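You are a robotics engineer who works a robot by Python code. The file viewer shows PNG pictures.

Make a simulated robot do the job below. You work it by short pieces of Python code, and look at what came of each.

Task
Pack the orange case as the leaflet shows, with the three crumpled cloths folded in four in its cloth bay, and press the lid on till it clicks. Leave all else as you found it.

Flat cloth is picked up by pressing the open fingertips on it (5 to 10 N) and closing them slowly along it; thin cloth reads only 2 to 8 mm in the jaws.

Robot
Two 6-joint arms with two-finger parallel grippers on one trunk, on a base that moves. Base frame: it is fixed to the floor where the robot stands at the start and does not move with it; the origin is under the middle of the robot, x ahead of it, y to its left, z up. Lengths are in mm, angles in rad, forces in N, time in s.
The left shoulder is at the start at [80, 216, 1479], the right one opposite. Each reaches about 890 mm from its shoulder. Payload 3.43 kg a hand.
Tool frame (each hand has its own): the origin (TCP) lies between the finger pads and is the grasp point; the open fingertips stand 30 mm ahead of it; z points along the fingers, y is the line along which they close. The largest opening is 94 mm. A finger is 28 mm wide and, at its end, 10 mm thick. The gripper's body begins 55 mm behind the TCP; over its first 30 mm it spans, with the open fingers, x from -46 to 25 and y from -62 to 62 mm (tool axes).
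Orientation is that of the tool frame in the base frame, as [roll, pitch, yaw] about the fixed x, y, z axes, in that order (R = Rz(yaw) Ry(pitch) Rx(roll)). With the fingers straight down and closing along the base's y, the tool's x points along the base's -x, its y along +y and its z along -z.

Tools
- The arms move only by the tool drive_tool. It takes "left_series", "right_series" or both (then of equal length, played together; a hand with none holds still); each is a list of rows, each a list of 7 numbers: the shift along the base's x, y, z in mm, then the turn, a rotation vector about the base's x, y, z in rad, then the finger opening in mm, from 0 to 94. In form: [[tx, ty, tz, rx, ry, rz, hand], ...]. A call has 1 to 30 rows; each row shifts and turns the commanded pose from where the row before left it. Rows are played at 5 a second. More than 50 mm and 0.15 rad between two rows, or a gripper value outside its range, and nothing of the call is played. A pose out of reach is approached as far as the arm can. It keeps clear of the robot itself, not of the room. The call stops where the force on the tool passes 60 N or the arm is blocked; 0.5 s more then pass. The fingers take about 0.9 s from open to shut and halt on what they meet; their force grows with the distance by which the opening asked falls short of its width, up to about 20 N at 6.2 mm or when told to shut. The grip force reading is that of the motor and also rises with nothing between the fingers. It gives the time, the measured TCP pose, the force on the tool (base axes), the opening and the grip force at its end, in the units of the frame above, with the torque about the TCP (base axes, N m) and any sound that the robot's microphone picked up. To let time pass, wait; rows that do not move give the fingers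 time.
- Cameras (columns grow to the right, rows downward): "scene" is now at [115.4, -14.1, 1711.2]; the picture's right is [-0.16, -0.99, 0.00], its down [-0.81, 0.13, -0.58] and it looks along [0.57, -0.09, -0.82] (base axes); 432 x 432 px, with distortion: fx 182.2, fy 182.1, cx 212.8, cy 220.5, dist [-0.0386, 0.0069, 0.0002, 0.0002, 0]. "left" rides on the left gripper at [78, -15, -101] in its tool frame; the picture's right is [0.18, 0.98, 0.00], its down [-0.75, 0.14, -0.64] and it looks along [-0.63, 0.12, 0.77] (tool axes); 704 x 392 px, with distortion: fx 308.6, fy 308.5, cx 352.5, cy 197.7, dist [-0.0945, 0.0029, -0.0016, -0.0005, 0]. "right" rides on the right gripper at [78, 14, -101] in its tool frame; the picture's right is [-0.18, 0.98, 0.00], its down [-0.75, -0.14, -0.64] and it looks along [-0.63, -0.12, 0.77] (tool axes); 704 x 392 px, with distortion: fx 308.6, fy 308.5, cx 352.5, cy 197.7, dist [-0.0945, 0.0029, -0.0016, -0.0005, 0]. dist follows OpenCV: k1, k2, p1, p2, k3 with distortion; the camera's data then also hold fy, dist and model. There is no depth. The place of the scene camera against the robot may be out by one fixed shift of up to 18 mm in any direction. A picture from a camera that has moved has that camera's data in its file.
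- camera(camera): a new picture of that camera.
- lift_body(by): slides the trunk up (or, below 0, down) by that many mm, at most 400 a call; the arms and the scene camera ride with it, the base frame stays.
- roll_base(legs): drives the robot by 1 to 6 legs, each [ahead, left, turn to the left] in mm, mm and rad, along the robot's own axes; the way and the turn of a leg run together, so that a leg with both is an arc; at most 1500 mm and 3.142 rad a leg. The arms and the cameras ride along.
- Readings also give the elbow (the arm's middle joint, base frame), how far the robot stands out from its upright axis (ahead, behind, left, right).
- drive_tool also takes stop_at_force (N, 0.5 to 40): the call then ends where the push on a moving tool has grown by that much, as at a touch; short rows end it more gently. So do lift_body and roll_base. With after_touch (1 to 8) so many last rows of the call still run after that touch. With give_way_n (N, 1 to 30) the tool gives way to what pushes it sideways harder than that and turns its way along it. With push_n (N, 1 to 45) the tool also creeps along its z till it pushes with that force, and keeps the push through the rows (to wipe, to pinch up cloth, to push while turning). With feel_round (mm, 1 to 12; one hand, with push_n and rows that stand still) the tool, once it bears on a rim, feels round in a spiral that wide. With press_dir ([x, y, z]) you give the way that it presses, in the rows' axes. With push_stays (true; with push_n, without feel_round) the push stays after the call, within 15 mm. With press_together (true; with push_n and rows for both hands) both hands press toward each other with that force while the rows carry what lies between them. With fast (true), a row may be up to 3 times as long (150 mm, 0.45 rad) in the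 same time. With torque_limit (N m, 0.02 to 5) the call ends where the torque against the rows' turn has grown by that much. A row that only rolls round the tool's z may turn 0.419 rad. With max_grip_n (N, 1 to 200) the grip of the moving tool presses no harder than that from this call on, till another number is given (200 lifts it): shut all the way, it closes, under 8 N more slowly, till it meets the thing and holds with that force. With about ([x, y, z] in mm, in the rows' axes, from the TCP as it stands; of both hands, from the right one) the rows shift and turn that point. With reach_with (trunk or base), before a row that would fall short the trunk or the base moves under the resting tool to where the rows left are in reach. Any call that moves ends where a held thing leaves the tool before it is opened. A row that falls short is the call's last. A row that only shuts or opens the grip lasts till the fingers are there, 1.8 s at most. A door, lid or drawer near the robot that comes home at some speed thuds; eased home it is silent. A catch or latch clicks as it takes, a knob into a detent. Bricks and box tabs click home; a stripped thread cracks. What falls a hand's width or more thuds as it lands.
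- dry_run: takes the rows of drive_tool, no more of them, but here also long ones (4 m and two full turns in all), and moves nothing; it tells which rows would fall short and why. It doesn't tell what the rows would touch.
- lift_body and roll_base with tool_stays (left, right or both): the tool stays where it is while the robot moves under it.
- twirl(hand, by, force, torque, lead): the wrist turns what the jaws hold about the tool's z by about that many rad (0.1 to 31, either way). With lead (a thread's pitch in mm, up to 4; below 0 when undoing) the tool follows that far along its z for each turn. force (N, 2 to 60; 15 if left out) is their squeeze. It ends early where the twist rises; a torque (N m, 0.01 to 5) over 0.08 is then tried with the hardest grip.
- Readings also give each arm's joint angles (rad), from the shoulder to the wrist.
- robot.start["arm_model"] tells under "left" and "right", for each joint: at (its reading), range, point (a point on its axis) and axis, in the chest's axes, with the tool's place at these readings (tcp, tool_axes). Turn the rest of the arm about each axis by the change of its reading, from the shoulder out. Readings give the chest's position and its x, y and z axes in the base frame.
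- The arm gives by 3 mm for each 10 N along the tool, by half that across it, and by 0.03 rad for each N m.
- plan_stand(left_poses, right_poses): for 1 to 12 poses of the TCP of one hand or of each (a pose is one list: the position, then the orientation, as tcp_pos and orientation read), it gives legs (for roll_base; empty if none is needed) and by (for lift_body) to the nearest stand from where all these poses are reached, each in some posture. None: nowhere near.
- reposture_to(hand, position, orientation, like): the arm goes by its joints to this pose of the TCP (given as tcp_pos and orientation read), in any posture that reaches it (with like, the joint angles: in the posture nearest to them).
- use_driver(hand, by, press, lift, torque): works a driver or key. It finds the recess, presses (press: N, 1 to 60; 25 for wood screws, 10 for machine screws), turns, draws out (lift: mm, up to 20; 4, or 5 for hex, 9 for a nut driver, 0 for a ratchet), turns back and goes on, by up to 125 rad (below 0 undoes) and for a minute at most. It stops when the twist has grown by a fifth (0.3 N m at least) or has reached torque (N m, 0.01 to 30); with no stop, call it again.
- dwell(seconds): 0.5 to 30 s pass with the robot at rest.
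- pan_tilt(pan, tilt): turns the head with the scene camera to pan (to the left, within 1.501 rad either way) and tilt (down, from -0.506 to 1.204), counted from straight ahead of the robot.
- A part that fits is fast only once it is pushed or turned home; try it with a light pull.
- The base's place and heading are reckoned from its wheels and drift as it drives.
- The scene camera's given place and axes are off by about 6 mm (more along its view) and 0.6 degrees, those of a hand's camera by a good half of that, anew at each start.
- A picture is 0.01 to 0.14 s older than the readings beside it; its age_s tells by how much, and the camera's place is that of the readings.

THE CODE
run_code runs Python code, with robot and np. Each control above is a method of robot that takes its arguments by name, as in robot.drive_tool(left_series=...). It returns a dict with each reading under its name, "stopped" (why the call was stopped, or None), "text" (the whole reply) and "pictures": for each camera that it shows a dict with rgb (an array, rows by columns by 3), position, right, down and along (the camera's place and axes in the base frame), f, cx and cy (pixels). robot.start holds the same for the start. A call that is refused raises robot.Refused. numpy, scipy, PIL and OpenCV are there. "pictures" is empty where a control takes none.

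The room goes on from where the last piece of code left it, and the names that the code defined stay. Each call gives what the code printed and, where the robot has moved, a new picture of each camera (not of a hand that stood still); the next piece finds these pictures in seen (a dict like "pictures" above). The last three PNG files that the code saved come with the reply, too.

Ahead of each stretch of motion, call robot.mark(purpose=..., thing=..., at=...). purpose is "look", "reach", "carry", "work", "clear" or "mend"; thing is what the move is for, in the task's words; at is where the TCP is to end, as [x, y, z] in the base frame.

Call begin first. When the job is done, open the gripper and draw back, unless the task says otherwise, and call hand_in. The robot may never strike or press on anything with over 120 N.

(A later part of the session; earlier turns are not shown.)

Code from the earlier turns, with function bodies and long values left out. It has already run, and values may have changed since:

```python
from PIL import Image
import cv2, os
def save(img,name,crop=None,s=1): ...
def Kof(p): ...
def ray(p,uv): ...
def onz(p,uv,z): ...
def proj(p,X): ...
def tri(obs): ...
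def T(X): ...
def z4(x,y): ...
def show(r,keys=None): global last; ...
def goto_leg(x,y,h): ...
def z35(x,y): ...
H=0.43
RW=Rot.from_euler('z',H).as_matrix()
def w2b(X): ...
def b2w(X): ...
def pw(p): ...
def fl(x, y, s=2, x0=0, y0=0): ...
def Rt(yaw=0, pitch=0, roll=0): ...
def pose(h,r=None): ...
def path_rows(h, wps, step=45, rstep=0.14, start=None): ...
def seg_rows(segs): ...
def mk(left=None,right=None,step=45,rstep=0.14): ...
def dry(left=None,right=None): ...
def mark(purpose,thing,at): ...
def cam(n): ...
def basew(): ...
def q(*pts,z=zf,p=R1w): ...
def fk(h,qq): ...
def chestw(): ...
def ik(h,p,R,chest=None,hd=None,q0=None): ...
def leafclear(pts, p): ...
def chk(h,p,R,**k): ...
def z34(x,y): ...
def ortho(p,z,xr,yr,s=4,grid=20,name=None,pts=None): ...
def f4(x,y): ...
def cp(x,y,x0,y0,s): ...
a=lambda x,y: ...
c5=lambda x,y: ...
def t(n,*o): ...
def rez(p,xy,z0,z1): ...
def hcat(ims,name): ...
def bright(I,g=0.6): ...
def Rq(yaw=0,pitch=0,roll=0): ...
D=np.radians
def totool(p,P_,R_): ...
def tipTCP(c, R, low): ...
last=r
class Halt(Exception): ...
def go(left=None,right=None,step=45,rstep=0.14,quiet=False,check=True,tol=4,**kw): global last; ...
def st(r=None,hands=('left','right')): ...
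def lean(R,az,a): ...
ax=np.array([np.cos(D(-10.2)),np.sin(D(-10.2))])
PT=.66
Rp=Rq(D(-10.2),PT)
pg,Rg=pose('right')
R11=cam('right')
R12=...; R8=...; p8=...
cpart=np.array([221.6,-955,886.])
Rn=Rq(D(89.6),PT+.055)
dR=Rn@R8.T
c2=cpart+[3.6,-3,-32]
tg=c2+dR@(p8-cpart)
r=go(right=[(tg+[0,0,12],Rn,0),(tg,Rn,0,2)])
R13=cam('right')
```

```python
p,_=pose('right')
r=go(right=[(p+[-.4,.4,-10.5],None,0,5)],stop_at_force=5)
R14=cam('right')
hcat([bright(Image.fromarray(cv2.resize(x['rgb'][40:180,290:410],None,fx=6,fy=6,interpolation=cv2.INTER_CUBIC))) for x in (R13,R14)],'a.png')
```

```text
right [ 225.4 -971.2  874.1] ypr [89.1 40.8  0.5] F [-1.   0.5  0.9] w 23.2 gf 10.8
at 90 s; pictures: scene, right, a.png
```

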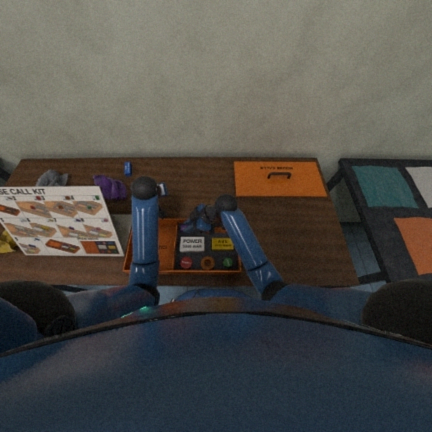

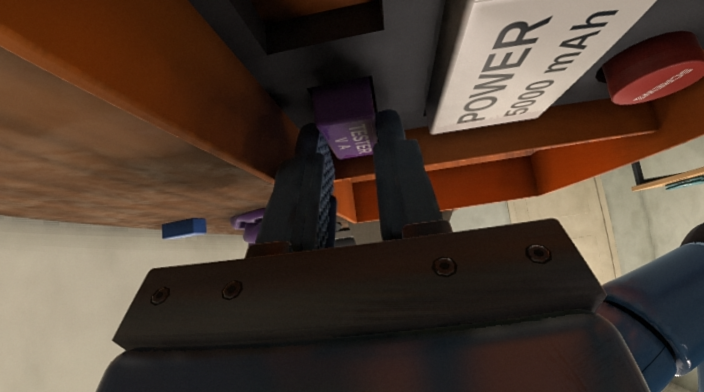

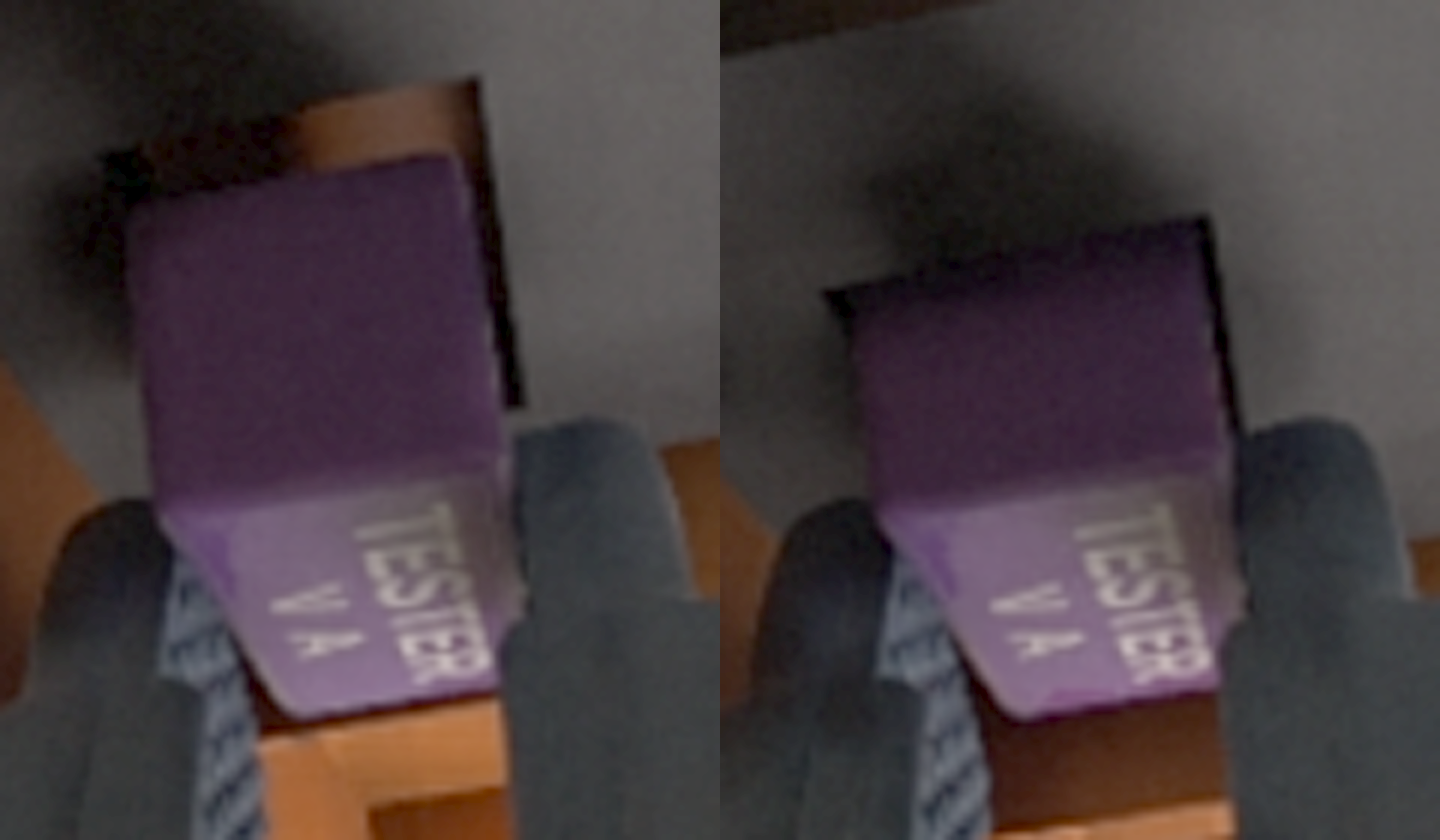

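```python
p,_=pose('right')
mark('clear','the purple part',p+[0,-15,55])
r=go(right=[(p+[-.5,0,-1],None,27.5,3),(p+[-1.5,-3,25],None,27.5),(p+[-2,-15,55],None,27.5)],quiet=True)
R15=cam('right')
Rp=Rq(D(-16.7),.25); tg=tipTCP((339.5,-1150.5),Rp,863)
mark('reach','the pink part',tg-[0,0,29])
r=go(right=[([300,-1110,925],Rq(D(5),.35),56),(tg,Rp,56)])
R16=cam('right')
hcat([bright(ortho(R15,833,(195,255),(-1000,-910),s=8,grid=10)),bright(ortho(R16,844,(300,380),(-1190,-1110),s=9,grid=10))],'a.png')
```

```text
right [  333.  -1148.5   895. ] ypr [-16.6  14.4  -0. ] F [-0.8  1.9  0.9] w 56.2 gf 0.1
at 95 s; pictures: scene, right, a.png
```

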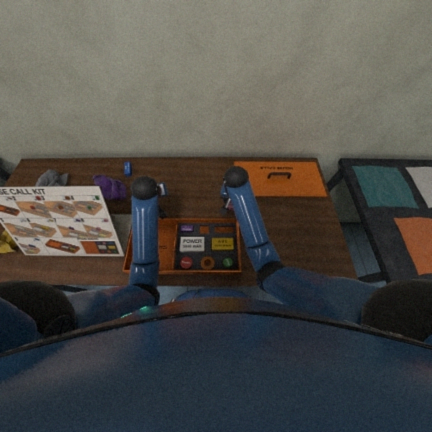

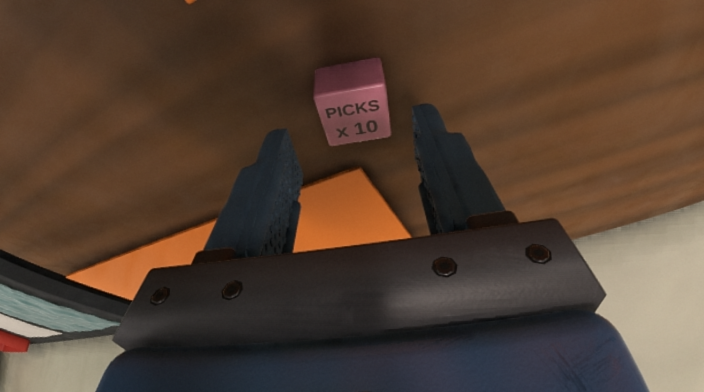

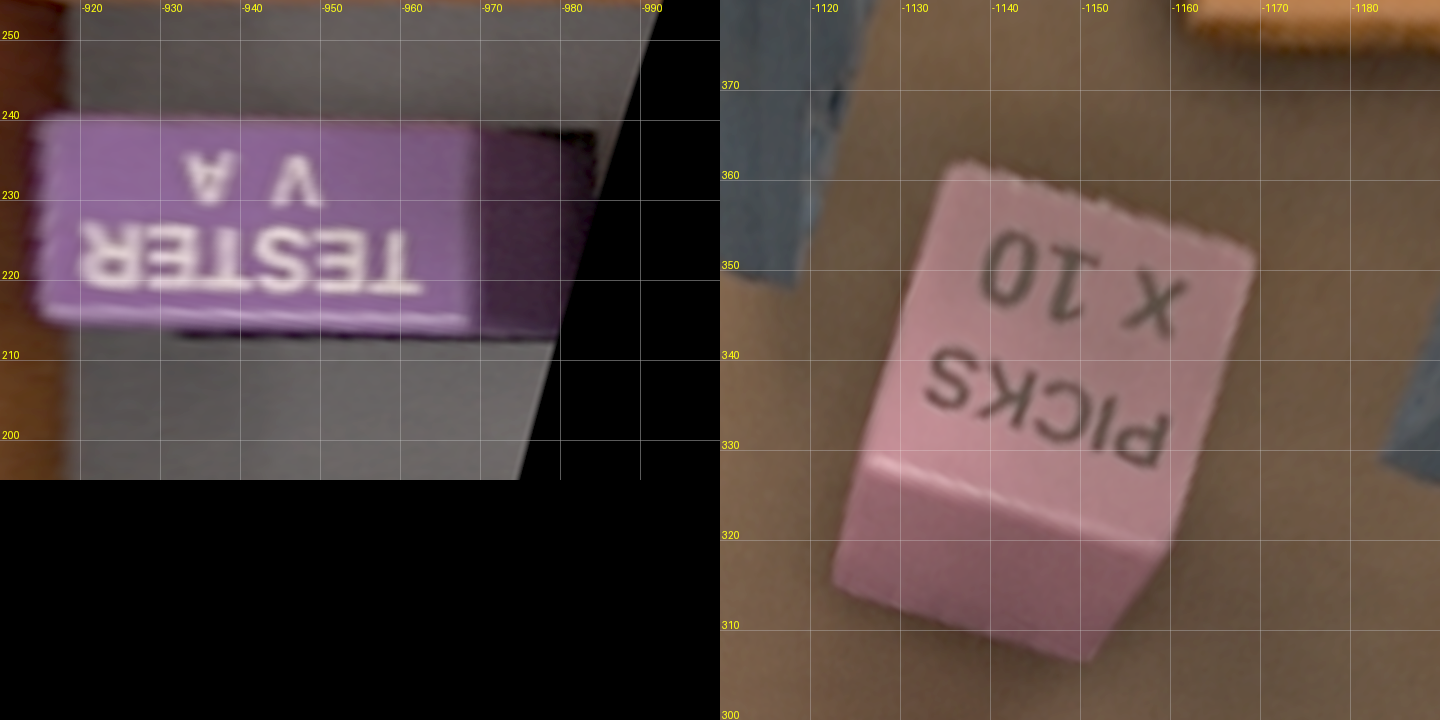

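```python
Rp=Rq(D(-16.5),.25); tg=tipTCP((342,-1149.5),Rp,834.5)
r=go(right=[(tg,Rp,56,2)],quiet=True)
r=go(right=[(None,None,0)],max_grip_n=10)
pg,Rg=pose('right'); R11=cam('right')
if r['right_grip_width']>30:
    Rp2=Rq(D(-.4),.25); t2=tipTCP((224.5,-1026.3),Rp2,872)
    mark('carry','the pink part',t2-[0,0,32])
    r=go(right=[(pg+[0,0,30],None,0),(pg+[-15,15,58],Rq(D(-13),.25),0),([230,-1040,924],Rq(D(-2),.25),0),(t2,Rp2,0,2)])
    R12=cam('right'); p8,R8=pose('right'); dz=p8[2]-pg[2]
    hcat([bright(ortho(R12,835.5,(185,265),(-1065,-985),s=9,grid=5)),bright(ortho(R12,844+dz,(185,265),(-1065,-985),s=9,grid=5))],'a.png'); print(R12['position'],dz)
```

```text
right [  335.  -1147.    866.9] ypr [-16.5  14.4  -0.1] F [-0.4  1.3  2.2] w 35.5 gf 8.3
  right [  216.6 -1025.9   904.6] ypr [-0.4 14.3  0. ] F [-0.2  0.2  0. ] w 35.4 gf 8.1
[  117.7 -1010.    983. ] 37.700000000000045
at 100 s; pictures: scene, right, a.png
```

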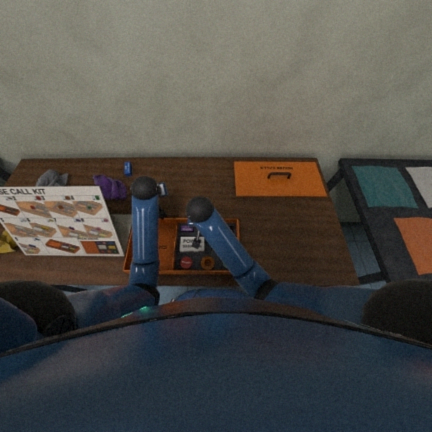

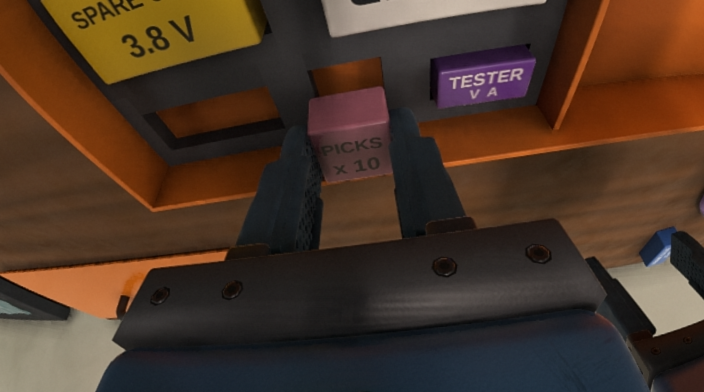

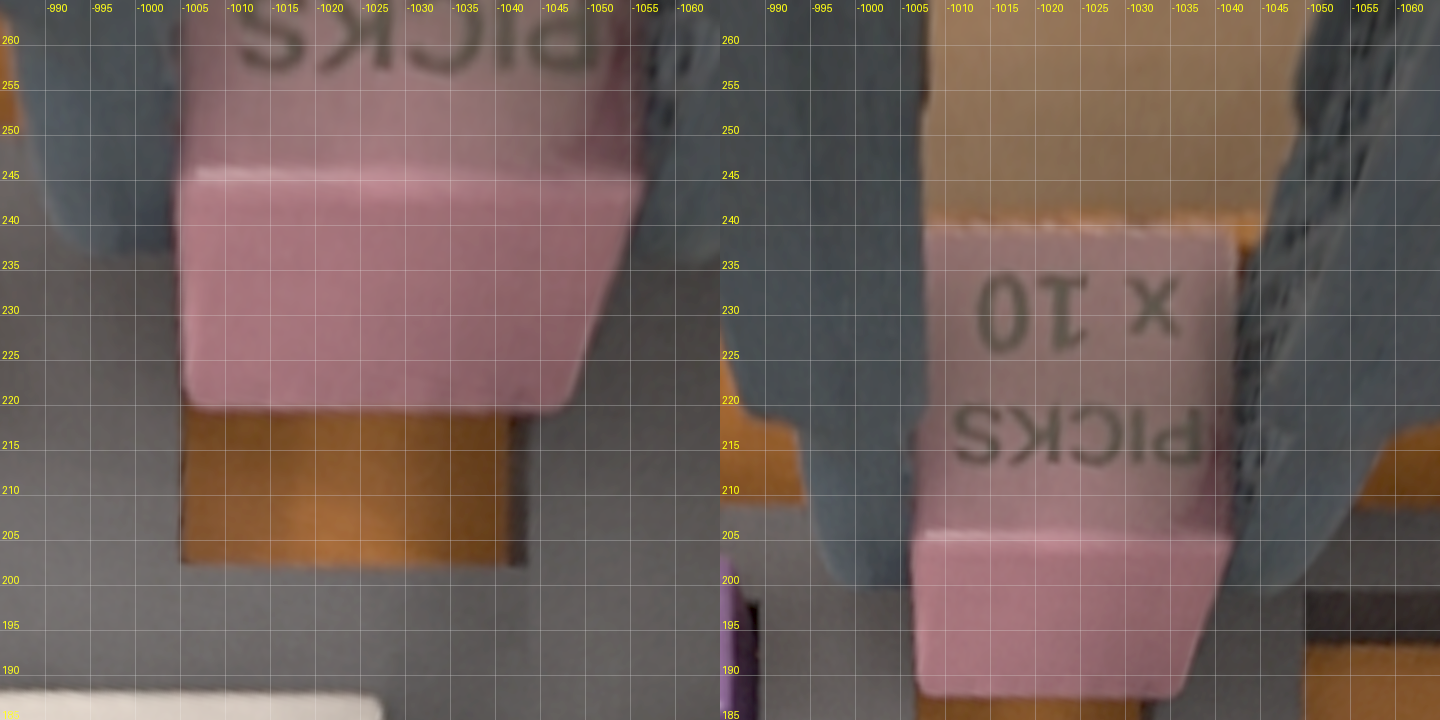

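```python
p,_=pose('right')
r=go(right=[([p[0]-.6,p[1],886],None,0,2)],quiet=True)
r=go(right=[([p[0]-.6,p[1],872.5],None,0,4)],stop_at_force=5)
R14=cam('right')
hcat([bright(Image.fromarray(cv2.resize(x['rgb'][60:200,290:410],None,fx=5,fy=5,interpolation=cv2.INTER_CUBIC))) for x in (R12,R14)],'a.png')
```

```text
right [  216.  -1026.6   872.6] ypr [-0.4 14.3  0. ] F [-0.6  0.7  1.2] w 35.4 gf 8.5
at 102 s; pictures: scene, right, a.png
```

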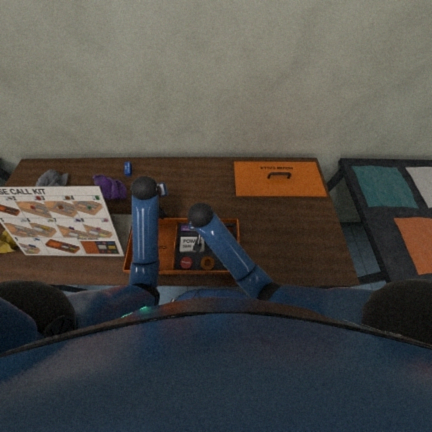

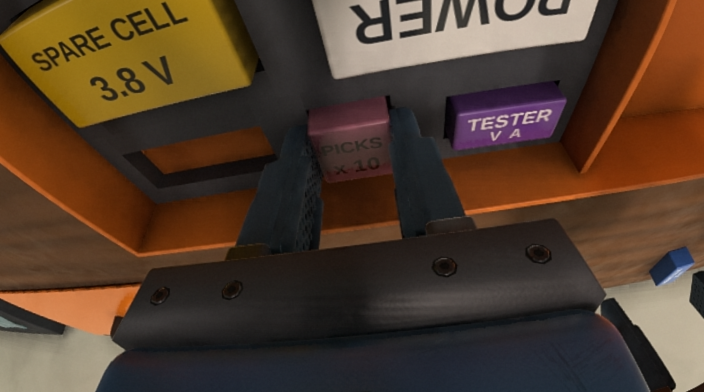

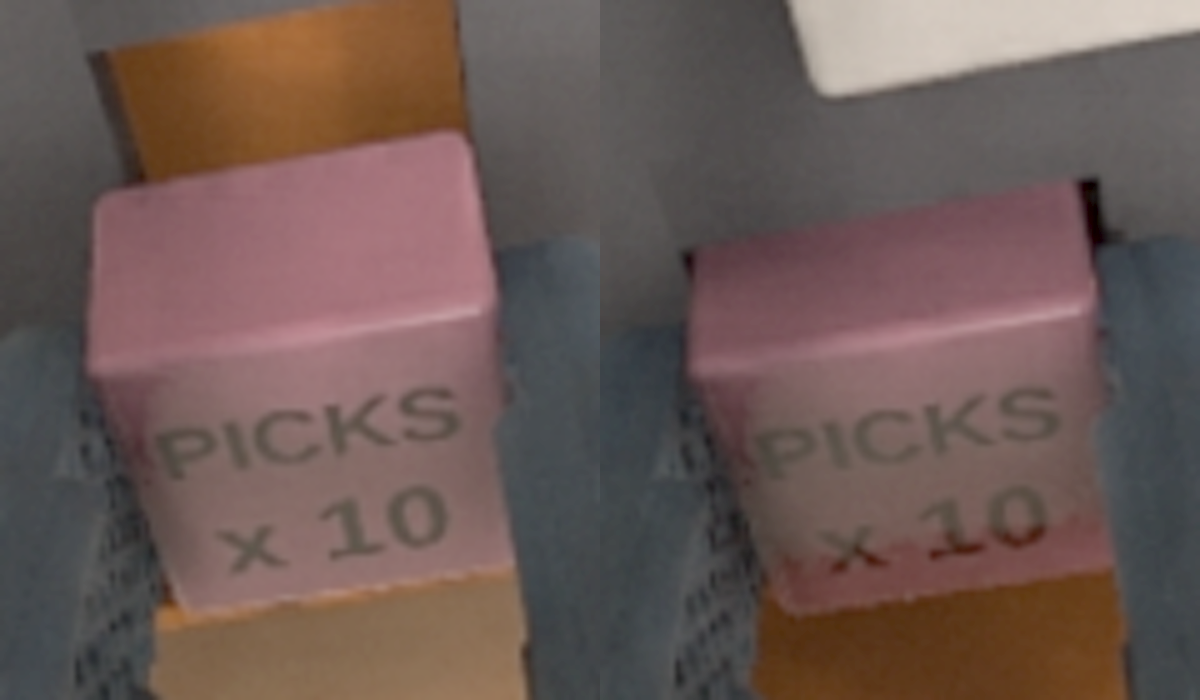

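```python
p,_=pose('right')
mark('clear','the pink part',[260,-1230,945])
r=go(right=[(None,None,43,2),(p+[-3,0,30],None,43),(p+[0,-20,55],Rq(0,.35),43),([260,-1230,945],Rq(0,.45),60)])
R17=cam('right')
bright(ortho(R17,835.5,(150,270),(-1170,-910),s=5,grid=10)).save('a.png')
def blueTCP(yaw,pt): 
    R=Rq(yaw,pt); return tipTCP(np.array([564,-627])+6*np.array([np.cos(yaw),np.sin(yaw)]),R,832.5),R
for (bx,by,hd,cz) in [(-170,-1200,0,1300),(-170,-1170,0,1300),(-190,-1200,-.3,1330),(-190,-1170,-.4,1330),(-190,-1200,-.4,1330),(-180,-1230,-.5,1330)]:
    for yaw,pt in [(13,.7),(13,.85),(30,.7)]:
        print(bx,by,hd,cz,yaw,pt,end=' '); chk('left',*blueTCP(D(yaw),pt),chest=[bx,by,cz],hd=hd)
```

```text
right [  259.4 -1229.9   945.6] ypr [ 0.1 25.6  0. ] F [-1.1  1.3  0.9] w 60.4 gf 0.0
-170 -1200 0 1300 13 0.7 left [ 551.  -630.   864.5] err 0.0 [0.56, 0.83, 0.0, 0.66, 0.29, -0.84, -0.46] elbow [ 157.4 -827.5 1083.9] leaf 49
-170 -1200 0 1300 13 0.85 left [ 547.9 -630.7  862.8] err 0.0 [0.58, 0.73, 0.0, 0.79, 0.4, -0.73, -0.54] elbow [ 134.2 -837.6 1053.6] leaf 51
-170 -1200 0 1300 30 0.7 left [ 552.5 -633.7  864.5] err 0.0 [0.49, 0.79, 0.0, 0.73, -0.03, -0.83, 0.04] elbow [ 160.3 -849.4 1072.7] leaf 79
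-170 -1170 0 1300 13 0.7 left [ 551.  -630.   864.5] err 0.0 [0.52, 0.75, 0.0, 0.82, 0.24, -0.9, -0.38] elbow [ 147.1 -817.9 1059.9] leaf 44
-170 -1170 0 1300 13 0.85 left [ 547.9 -630.7  862.8] err 0.0 [0.53, 0.65, 0.0, 0.92, 0.33, -0.77, -0.45] elbow [ 124.5 -827.2 1034.8] leaf 46
-170 -1170 0 1300 30 0.7 left [ 552.5 -633.7  864.5] err 0.0 [0.45, 0.73, 0.0, 0.86, -0.06, -0.89, 0.1] elbow [ 151.6 -837.8 1053.9] leaf 74
-190 -1200 -0.3 1330 13 0.7 left [ 551.  -630.   864.5] err 0.0 [0.95, 0.79, 0.0, 0.65, 0.37, -0.82, -0.59] elbow [ 175.4 -846.7 1100.6] leaf 60
-190 -1200 -0.3 1330 13 0.85 left [ 547.9 -630.7  862.8] err 0.0 [0.97, 0.69, 0.0, 0.76, 0.51, -0.71, -0.7] elbow [ 153.6 -857.3 1074.1] leaf 62
-190 -1200 -0.3 1330 30 0.7 left [ 552.5 -633.7  864.5] err 0.0 [0.88, 0.73, 0.0, 0.76, 0.05, -0.79, -0.08] elbow [ 175.4 -870.7 1084.6] leaf 92
-190 -1170 -0.4 1330 13 0.7 left [ 551.  -630.   864.5] err 0.0 [1.05, 0.67, 0.0, 0.87, 0.34, -0.91, -0.54] elbow [ 169.7 -850.  1068.3] leaf 65
-190 -1170 -0.4 1330 13 0.85 left [ 547.9 -630.7  862.8] err 0.0 [1.06, 0.58, 0.0, 0.94, 0.47, -0.78, -0.64] elbow [ 149.2 -860.1 1048.3] leaf 65
-190 -1170 -0.4 1330 30 0.7 left [ 552.5 -633.7  864.5] err 0.0 [0.97, 0.62, 0.0, 0.95, 0.04, -0.87, -0.06] elbow [ 170.9 -871.5 1057.8] leaf 95
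-190 -1200 -0.4 1330 13 0.7 left [ 551.  -630.   864.5] err 0.0 [1.09, 0.76, 0.0, 0.7, 0.39, -0.85, -0.63] elbow [ 181.3 -857.2 1092.9] leaf 68
-190 -1200 -0.4 1330 13 0.85 left [ 547.9 -630.7  862.8] err 0.0 [1.11, 0.67, 0.0, 0.8, 0.53, -0.75, -0.74] elbow [ 160.5 -867.7 1068.8] leaf 69
-190 -1200 -0.4 1330 30 0.7 left [ 552.5 -633.7  864.5] err 0.0 [1.02, 0.7, 0.0, 0.81, 0.08, -0.82, -0.13] elbow [ 180.9 -881.5 1076.4] leaf 99
-180 -1230 -0.5 1330 13 0.7 left [ 551.  -630.   864.5] err 0.0 [1.27, 0.84, 0.0, 0.55, 0.47, -0.82, -0.77] elbow [ 203.7 -873.3 1115.3] leaf 77
-180 -1230 -0.5 1330 13 0.85 left [ 547.9 -630.7  862.8] err 0.0 [1.3, 0.74, 0.0, 0.67, 0.64, -0.75, -0.9] elbow [ 183.1 -885.  1087. ] leaf 78
-180 -1230 -0.5 1330 30 0.7 left [ 552.5 -633.7  864.5] err 0.0 [1.21, 0.74, 0.0, 0.74, 0.16, -0.79, -0.26] elbow [ 200.1 -902.7 1087.4] leaf 111
at 104 s; pictures: scene, right, a.png
```

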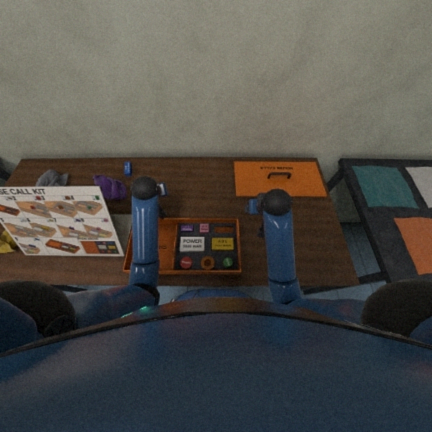

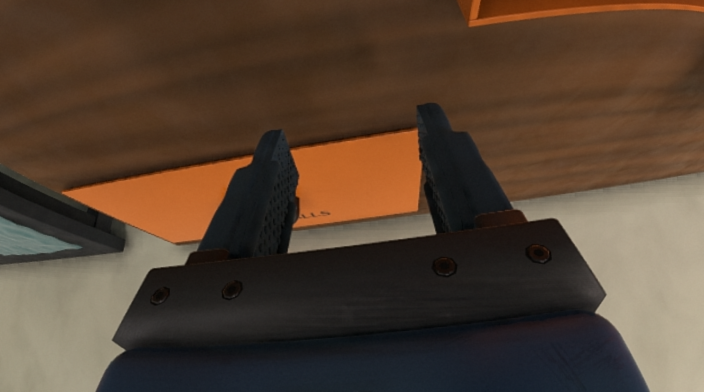

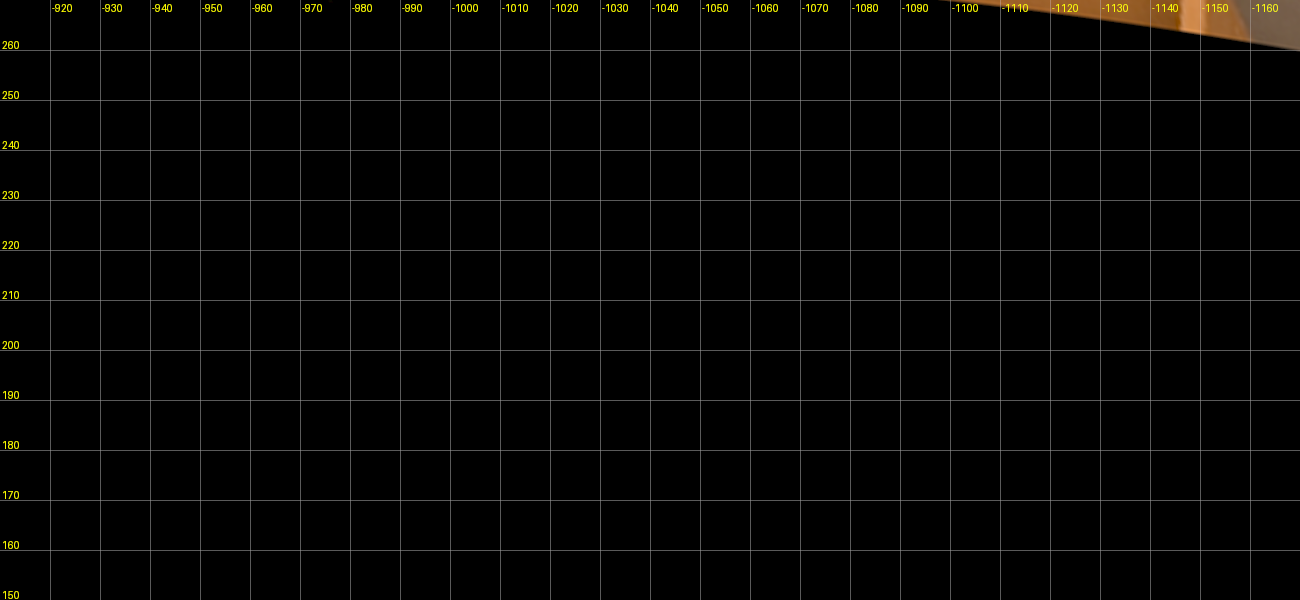

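```python
c,hh=chestw()
for z in (600,700,800,880):
  for (x0,y0,x1,y1) in [(350,0,-50,0),(60,-420,60,0)]:
    wp=[(c+[400,-216,0]+[0,0,z-c[2]],Rq(0,0)),([c[0]+x0,c[1]+y0,z],Rq(D(90),0))]
    rl,rr=mk(None,wp,step=400,rstep=3)
    n0=len(rr); dd=RW@np.array([x1-x0,y1-y0,0])/20
    rr+= [[*map(float,dd),0,0,0,60.]]*20
    print(z,(x0,y0),n0,robot.dry_run(right_series=rr)['text'][:260])
```

```text
600 (350, 0) 2 right hand would fall short: row 11, 12, 13, 14, 15, 16, 17, 18, 19, 20, 21, 22 (row 11: the arm would meet the robot's body; short by 23.0 mm and 0.0 rad; no clear posture reaches the last pose from here; it does with the base 0.0 mm ahead and 200.0 to the le
600 (60, -420) 2 right hand would fall short: row 2, 3, 4, 5, 6, 7, 8, 9, 10, 11, 12, 13, 14, 15, 16, 17, 18, 19, 20, 21, 22 (row 2: the arm would meet the robot's body; short by 216.0 mm and 0.855 rad; no clear posture reaches the last pose from here; it does with the base -1
700 (350, 0) 2 right hand would fall short: row 11, 12, 13, 14, 15, 16, 17, 18, 19, 20, 21, 22 (row 11: the arm would meet the robot's body; short by 23.0 mm and 0.0 rad; no clear posture reaches the last pose from here; it does with the base 0.0 mm ahead and 200.0 to the le
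700 (60, -420) 2 right hand would fall short: row 2, 3, 4, 5, 6, 7, 8, 9, 10, 11, 12, 13, 14, 15, 16, 17, 18, 19, 20, 21, 22 (row 2: the arm would meet the robot's body; short by 242.0 mm and 0.96 rad; no clear posture reaches the last pose from here; it does with the base -14
800 (350, 0) 2 right hand would fall short: row 11, 12, 13, 14, 15, 16, 17, 18, 19, 20, 21, 22 (row 11: the arm would meet the robot's body; short by 23.0 mm and 0.0 rad; no clear posture reaches the last pose from here; it does with the base 0.0 mm ahead and 200.0 to the le
800 (60, -420) 2 right hand would fall short: row 2, 3, 4, 5, 6, 7, 8, 9, 10, 11, 12, 13, 14, 15, 16, 17, 18, 19, 20, 21, 22 (row 2: the arm would meet the robot's body; short by 245.0 mm and 0.96 rad; no clear posture reaches the last pose from here; it does with the base -14
880 (350, 0) 2 right hand would fall short: row 1, 2, 3, 4, 5, 6, 7, 8, 9, 10, 11, 12, 13, 14, 15, 16, 17, 18, 19, 20, 21, 22 (row 1: joint 5 at its end (1 is at the shoulder); short by 20.0 mm and 0.105 rad; no clear posture reaches the last pose from here; it does with the
880 (60, -420) 2 right hand would fall short: row 1, 2, 3, 4, 5, 6, 7, 8, 9, 10, 11, 12, 13, 14, 15, 16, 17, 18, 19, 20, 21, 22 (row 1: joint 5 at its end (1 is at the shoulder); short by 20.0 mm and 0.105 rad; no clear posture reaches the last pose from here; it does with the
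at 104 s; pictures: scene
```

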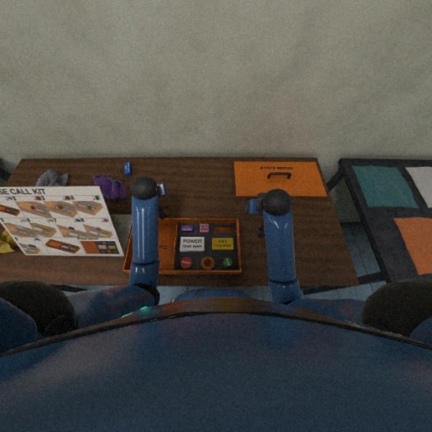

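```python
def base_to(x,y,hd,**kw):
    global last
    g=w2b([x,y,0]); leg=goto_leg(g[0],g[1],hd+H)
    r=robot.roll_base(legs=[leg],**kw); last=r; st(); print('base',basew(),chestw())
    if r['stopped']: raise Halt(r['stopped'])
    return r
tg,Rp=blueTCP(D(18),.7)
mark('reach','the blue part',tg)
r=base_to(-200,-1200,-0.4)
S5=cam('scene'); L19=cam('left')
pre=tg+[-45,-25,50]
chk('left',pre,Rp); chk('left',tg,Rp); chk('left',[470,-800,940],Rq(D(18),.65))
save(S5['rgb'],'a.png',(0,100,432,340),3.4)
```

```text
left [  379.8 -1192.7   934.6] ypr [-7.9 31.8 -0.9] F [ 0.7  0.4 -0.1] w 56.2 gf 0.0
  right [  155.6 -1521.1   945.4] ypr [-22.8  25.6   0. ] F [-0.2 -0.   0.9] w 60.4 gf 0.0
base [ -200.6 -1195.9    -0.4] (array([ -199.4, -1195. ,  1328.9]), np.float64(-0.4019961181923357))
left [ 506.3 -656.1  914.5] err 0.0 [1.07, 0.54, 0.0, 1.25, 0.25, -1.13, -0.38] elbow [ 130.4 -893.  1037.5] leaf 68
left [ 551.3 -631.1  864.5] err 0.0 [1.05, 0.75, 0.0, 0.72, 0.29, -0.82, -0.47] elbow [ 177.3 -861.1 1090.2] leaf 74
left [ 470 -800  940] err 0.0 [0.85, 0.28, 0.0, 1.76, 0.08, -1.4, -0.12] elbow [  82.  -968.2  991.6] leaf 149
at 107 s; pictures: scene, right, left, a.png
```

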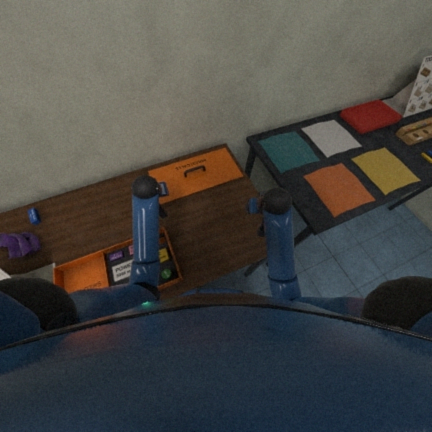

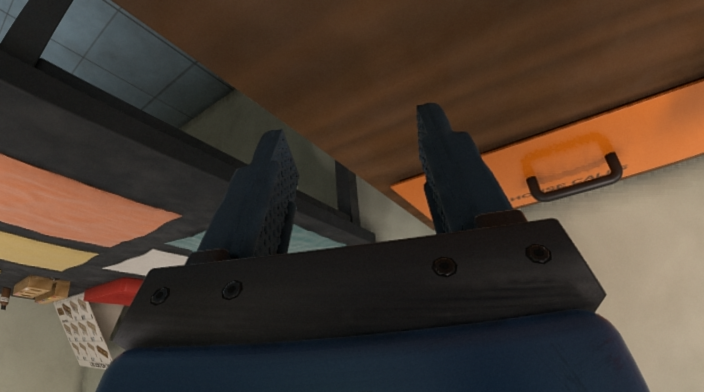

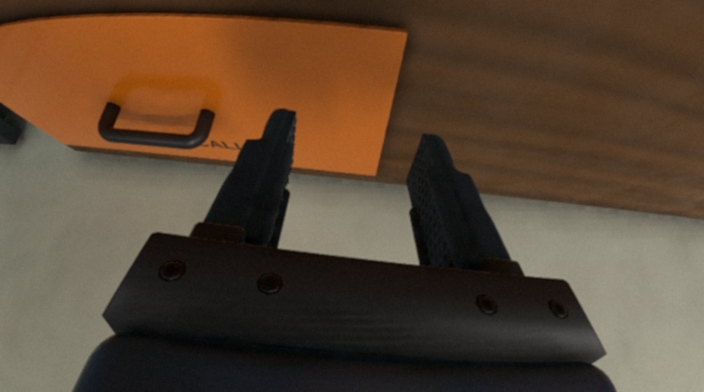

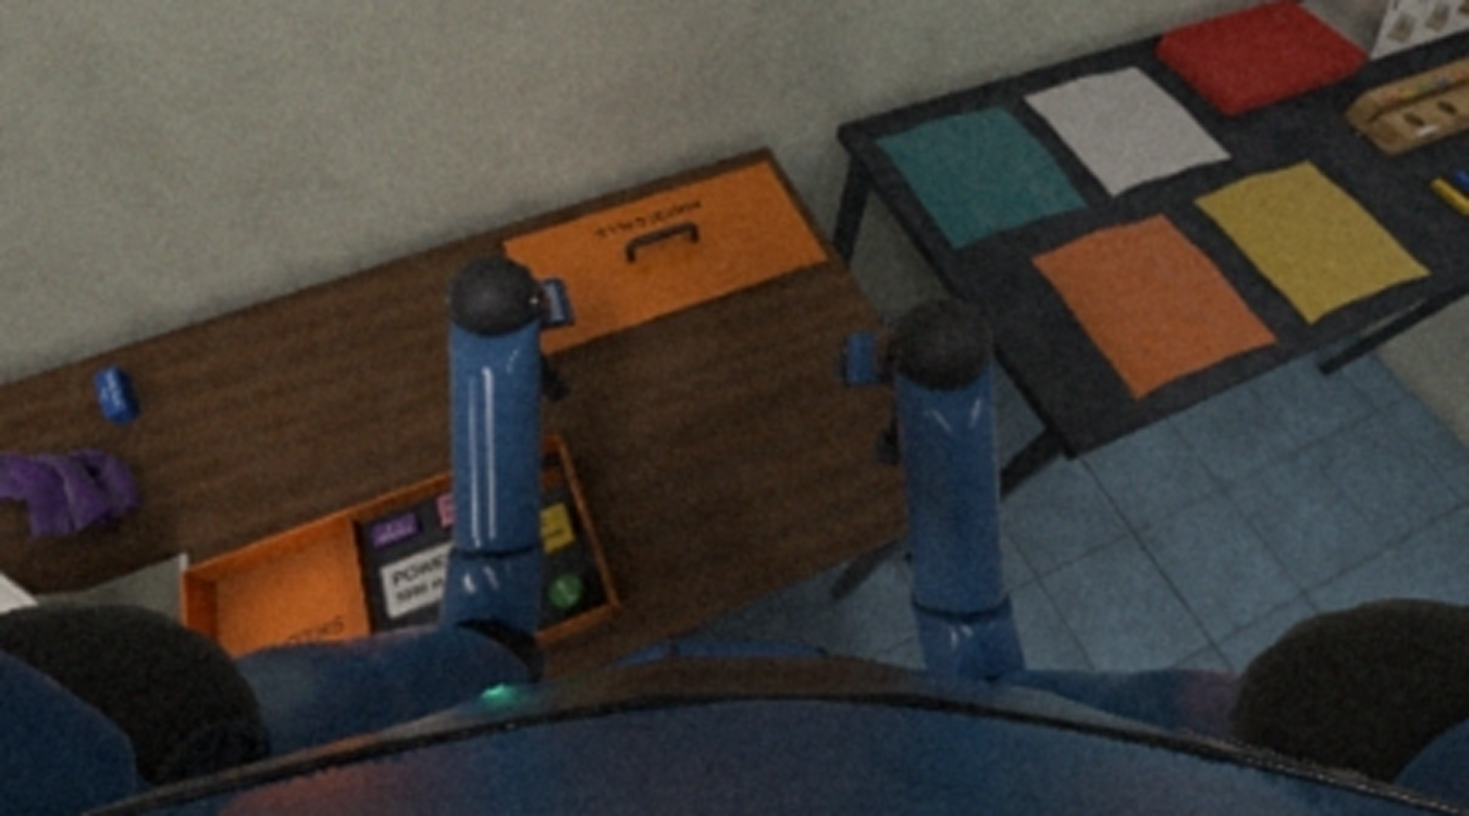

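```python
Rp=Rq(D(20),.68); pre=tipTCP((552,-634),Rp,868); chk('left',pre,Rp)
r=go(left=[([500,-800,935],Rq(D(18),.65),56),(pre,Rp,56)])
L20=cam('left')
hcat([bright(ortho(L20,824,(500,640),(-680,-580),s=5.5,grid=10)),bright(ortho(L20,846,(500,640),(-680,-580),s=5.5,grid=10))],'a.png'); print(L20['position'])
```

```text
left [ 534.3 -640.5  900.1] err 0.0 [1.05, 0.65, 0.0, 1.02, 0.22, -1.03, -0.35] elbow [ 157.9 -877.1 1064. ] leaf 74
  left [ 534.3 -640.3  900.2] ypr [20.1 38.9  0.1] F [-0.3  1.5  0.6] w 56.2 gf 0.1
[ 423.3 -696.6  930.4]
at 110 s; pictures: scene, left, a.png
```

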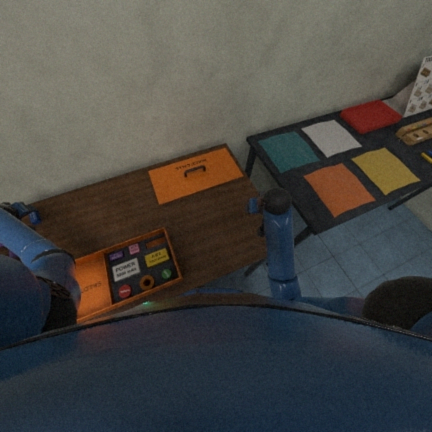

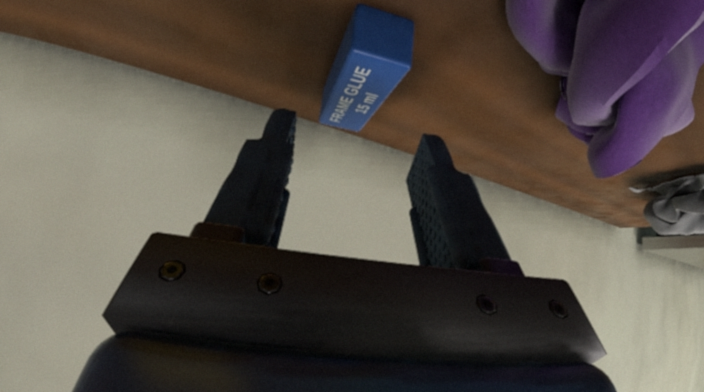

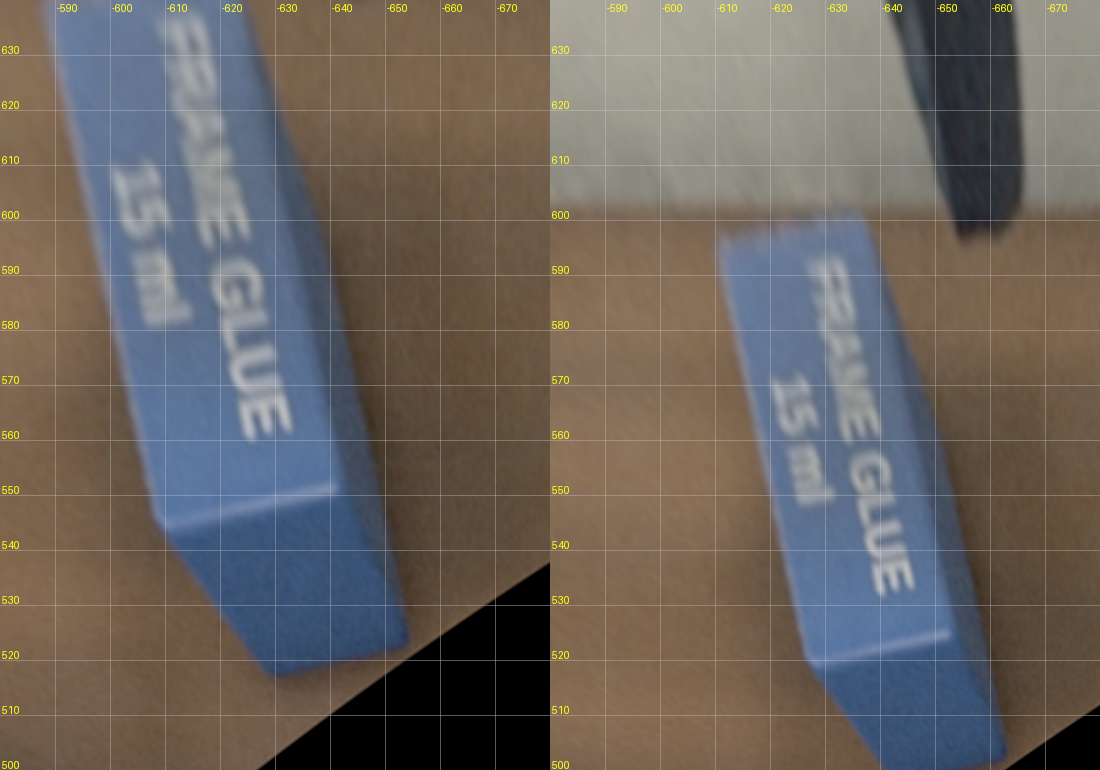

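```python
Rp=Rq(D(15),.68); ax=np.array([np.cos(D(12)),np.sin(D(12))]); tg=tipTCP(np.array([563,-631.5])+9.5*ax,Rp,831.5); chk('left',tg,Rp)
r=go(left=[(tg+[0,0,17],Rp,52),(tg,Rp,52,2)],quiet=True)
r=go(left=[(None,None,0)],max_grip_n=14)
pg,Rg=pose('left'); L21=cam('left')
if r['left_grip_width']>20:
    Rp2=Rq(D(-90.4),.68); t2=tipTCP((224.5,-1109-9.5),Rp2,880)
    mark('carry','the blue part',t2-[0,0,38])
    r=go(left=[(pg+[-3,-8,40],None,0),([510,-760,940],Rq(D(5),.68),0),([400,-960,945],Rq(D(-35),.68),0),([250,-1090,940],Rq(D(-83),.68),0),(t2,Rp2,0)])
    L22=cam('left'); p8,R8=pose('left'); dz=p8[2]-pg[2]
    hcat([bright(ortho(L22,839,(185,265),(-1165,-1055),s=6.5,grid=5)),bright(ortho(L22,846+dz,(185,265),(-1165,-1055),s=6.5,grid=5))],'a.png'); print(L22['position'],dz)
    hcat([bright(Image.fromarray(cv2.resize(x['rgb'][20:180,290:410],None,fx=5,fy=5,interpolation=cv2.INTER_CUBIC))) for x in (L21,L22)],'b.png')
```

```text
left [ 554.1 -634.4  863.6] err 0.0 [1.05, 0.78, 0.0, 0.66, 0.33, -0.83, -0.54] elbow [ 182.6 -856.3 1098.6] leaf 71
  left [ 554.3 -634.2  863.4] ypr [14.6 39.   0.1] F [ 0.   1.3 -0.2] w 26.8 gf 13.0
Traceback (most recent call last):
  File "code47", line 9, in <module>
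    r=go(left=[(pg+[-3,-8,40],None,0),([510,-760,940],Rq(D(5),.68),0),([400,-960,945],Rq(D(-35),.68),0),([250,-1090,940],Rq(D(-83),.68),0),(t2,Rp2,0)])
  File "code32", line 13, in go
    if not tx.startswith('every row is in reach'): raise Halt('DRY: '+tx)
                                                   ^^^^^^^^^^^^^^^^^^^^^^
Halt: DRY: left hand would fall short: row 16 (row 16: joint 5 at its end (1 is at the shoulder); short by 22.0 mm and 0.105 rad; the last pose is in reach with the trunk moved by 50.0 mm; with reach_with the robot looks for a place from which the rows are in reach)
at 113 s; pictures: scene, left
```

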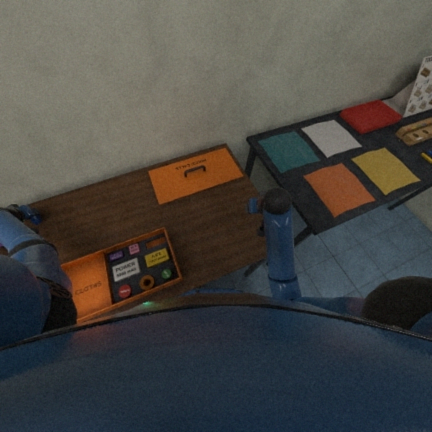

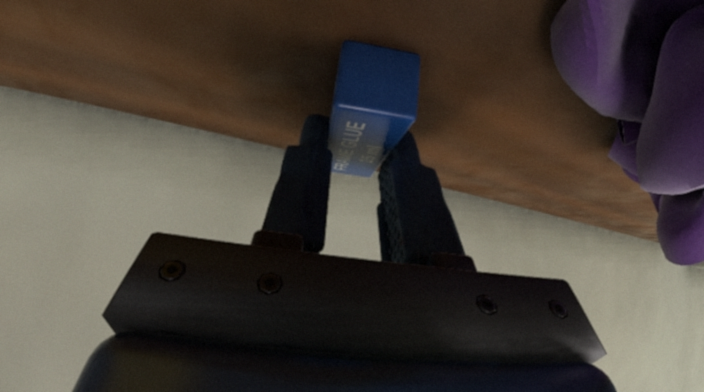

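```python
for z in (940,925,912,875):
    for yaw,y in ((-90,-1100),(-70,-1100),(90,-1118)):
        chk('left',[224.5,y,z],Rq(D(yaw),.68))
chk('left',[330,-1090,925],Rq(D(-60),.68));chk('left',[330,-1090,925],Rq(D(-90),.68))
c,hh=chestw()
for z in (940,912,875): chk('left',[224.5,-1100,z],Rq(D(-90),.68),chest=c+[0,0,70],hd=hh)
```

```text
left [  224.5 -1100.    940. ] err 21.3 [0.6, -0.22, 0.0, 2.29, 0.78, -1.99, -1.38] elbow [  -82.9 -1035.3   967.2] leaf 267
left [  224.5 -1100.    940. ] err 0.0 [0.62, -0.28, 0.0, 2.38, 0.72, -1.9, -1.13] elbow [ -105.6 -1041.1   970.7] leaf 274
left [  224.5 -1118.    940. ] err 81.9 [-0.27, -0.17, 0.0, 2.18, -0.73, -1.99, 1.82] elbow [  -61.3 -1011.4   965.6] leaf 371
left [  224.5 -1100.    925. ] err 15.1 [0.6, -0.22, 0.0, 2.25, 0.76, -1.99, -1.41] elbow [  -82.1 -1035.3   967.1] leaf 264
left [  224.5 -1100.    925. ] err 0.0 [0.62, -0.3, 0.0, 2.35, 0.71, -1.86, -1.16] elbow [ -112.1 -1042.5   972. ] leaf 272
left [  224.5 -1118.    925. ] err 75.4 [-0.27, -0.17, 0.0, 2.14, -0.71, -1.99, 1.85] elbow [  -59.9 -1012.5   965.5] leaf 371
left [  224.5 -1100.    912. ] err 9.8 [0.6, -0.21, 0.0, 2.22, 0.75, -1.99, -1.43] elbow [  -81.  -1035.2   967. ] leaf 261
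left [  224.5 -1100.    912. ] err 0.0 [0.62, -0.32, 0.0, 2.31, 0.7, -1.82, -1.19] elbow [ -116.9 -1043.5   973. ] leaf 271
left [  224.5 -1118.    912. ] err 69.7 [-0.27, -0.16, 0.0, 2.1, -0.69, -1.99, 1.87] elbow [  -58.2 -1013.8   965.4] leaf 371
left [  224.5 -1100.    875. ] err 0.0 [0.61, -0.21, 0.0, 2.11, 0.72, -1.95, -1.52] elbow [  -81.4 -1035.5   967. ] leaf 256
left [  224.5 -1100.    875. ] err 0.0 [0.62, -0.34, 0.0, 2.22, 0.68, -1.72, -1.28] elbow [ -126.7 -1045.7   975.3] leaf 267
left [  224.5 -1118.    875. ] err 53.0 [-0.27, -0.14, 0.0, 1.99, -0.65, -1.99, 1.95] elbow [  -51.6 -1019.1   965. ] leaf 372
left [  330 -1090   925] err 0.0 [0.56, -0.06, 0.0, 2.13, 0.64, -1.75, -0.98] elbow [  -27.4 -1024.9   965. ] leaf 264
left [  330 -1090   925] err 10.0 [0.58, 0.09, 0.0, 1.94, 0.77, -1.99, -1.39] elbow [   26.4 -1015.1   971.4] leaf 255
left [  224.5 -1100.    940. ] err 0.0 [0.61, -0.22, 0.0, 2.1, 0.72, -1.94, -1.53] elbow [  -82.4 -1035.7  1037.2] leaf 258
left [  224.5 -1100.    912. ] err 0.0 [0.61, -0.23, 0.0, 2.02, 0.7, -1.87, -1.59] elbow [  -86.7 -1036.6  1037.7] leaf 257
left [  224.5 -1100.    875. ] err 0.0 [0.61, -0.23, 0.0, 1.91, 0.68, -1.78, -1.67] elbow [  -88.4 -1037.   1037.9] leaf 256
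at 113 s; pictures: none, as the robot has not moved
```

```python
r=robot.lift_body(by=70); last=r; st()
if r['stopped']: raise Halt(r['stopped'])
r=go(left=[([510,-760,935],Rq(D(3),.68),0),([400,-960,935],Rq(D(-35),.68),0),([250,-1090,930],Rq(D(-83),.68),0),(t2,Rp2,0)])
L22=cam('left'); p8,R8=pose('left'); dz=p8[2]-pg[2]
hcat([bright(ortho(L22,839,(185,265),(-1165,-1055),s=6.5,grid=5)),bright(ortho(L22,846+dz,(185,265),(-1165,-1055),s=6.5,grid=5))],'a.png'); print(L22['position'],dz)
hcat([bright(Image.fromarray(cv2.resize(x['rgb'][20:180,310:430],None,fx=5,fy=5,interpolation=cv2.INTER_CUBIC))) for x in (L21,L22)],'b.png')
```

```text
left [ 554.3 -634.4  932.9] ypr [14.6 39.   0.1] F [-0.5  1.4 -0.4] w 26.8 gf 12.6
  right [  155.4 -1520.6  1014.8] ypr [-22.8  25.6  -0.1] F [-1.5  1.6  1. ] w 60.4 gf 0.0
  left [  224.  -1099.3   912.8] ypr [-90.3  39.   -0.1] F [-1.4  0.4  1. ] w 26.8 gf 12.8
[ 210.7 -975.5  943. ] 49.39999999999998
at 118 s; pictures: scene, right, left, a.png, b.png
```

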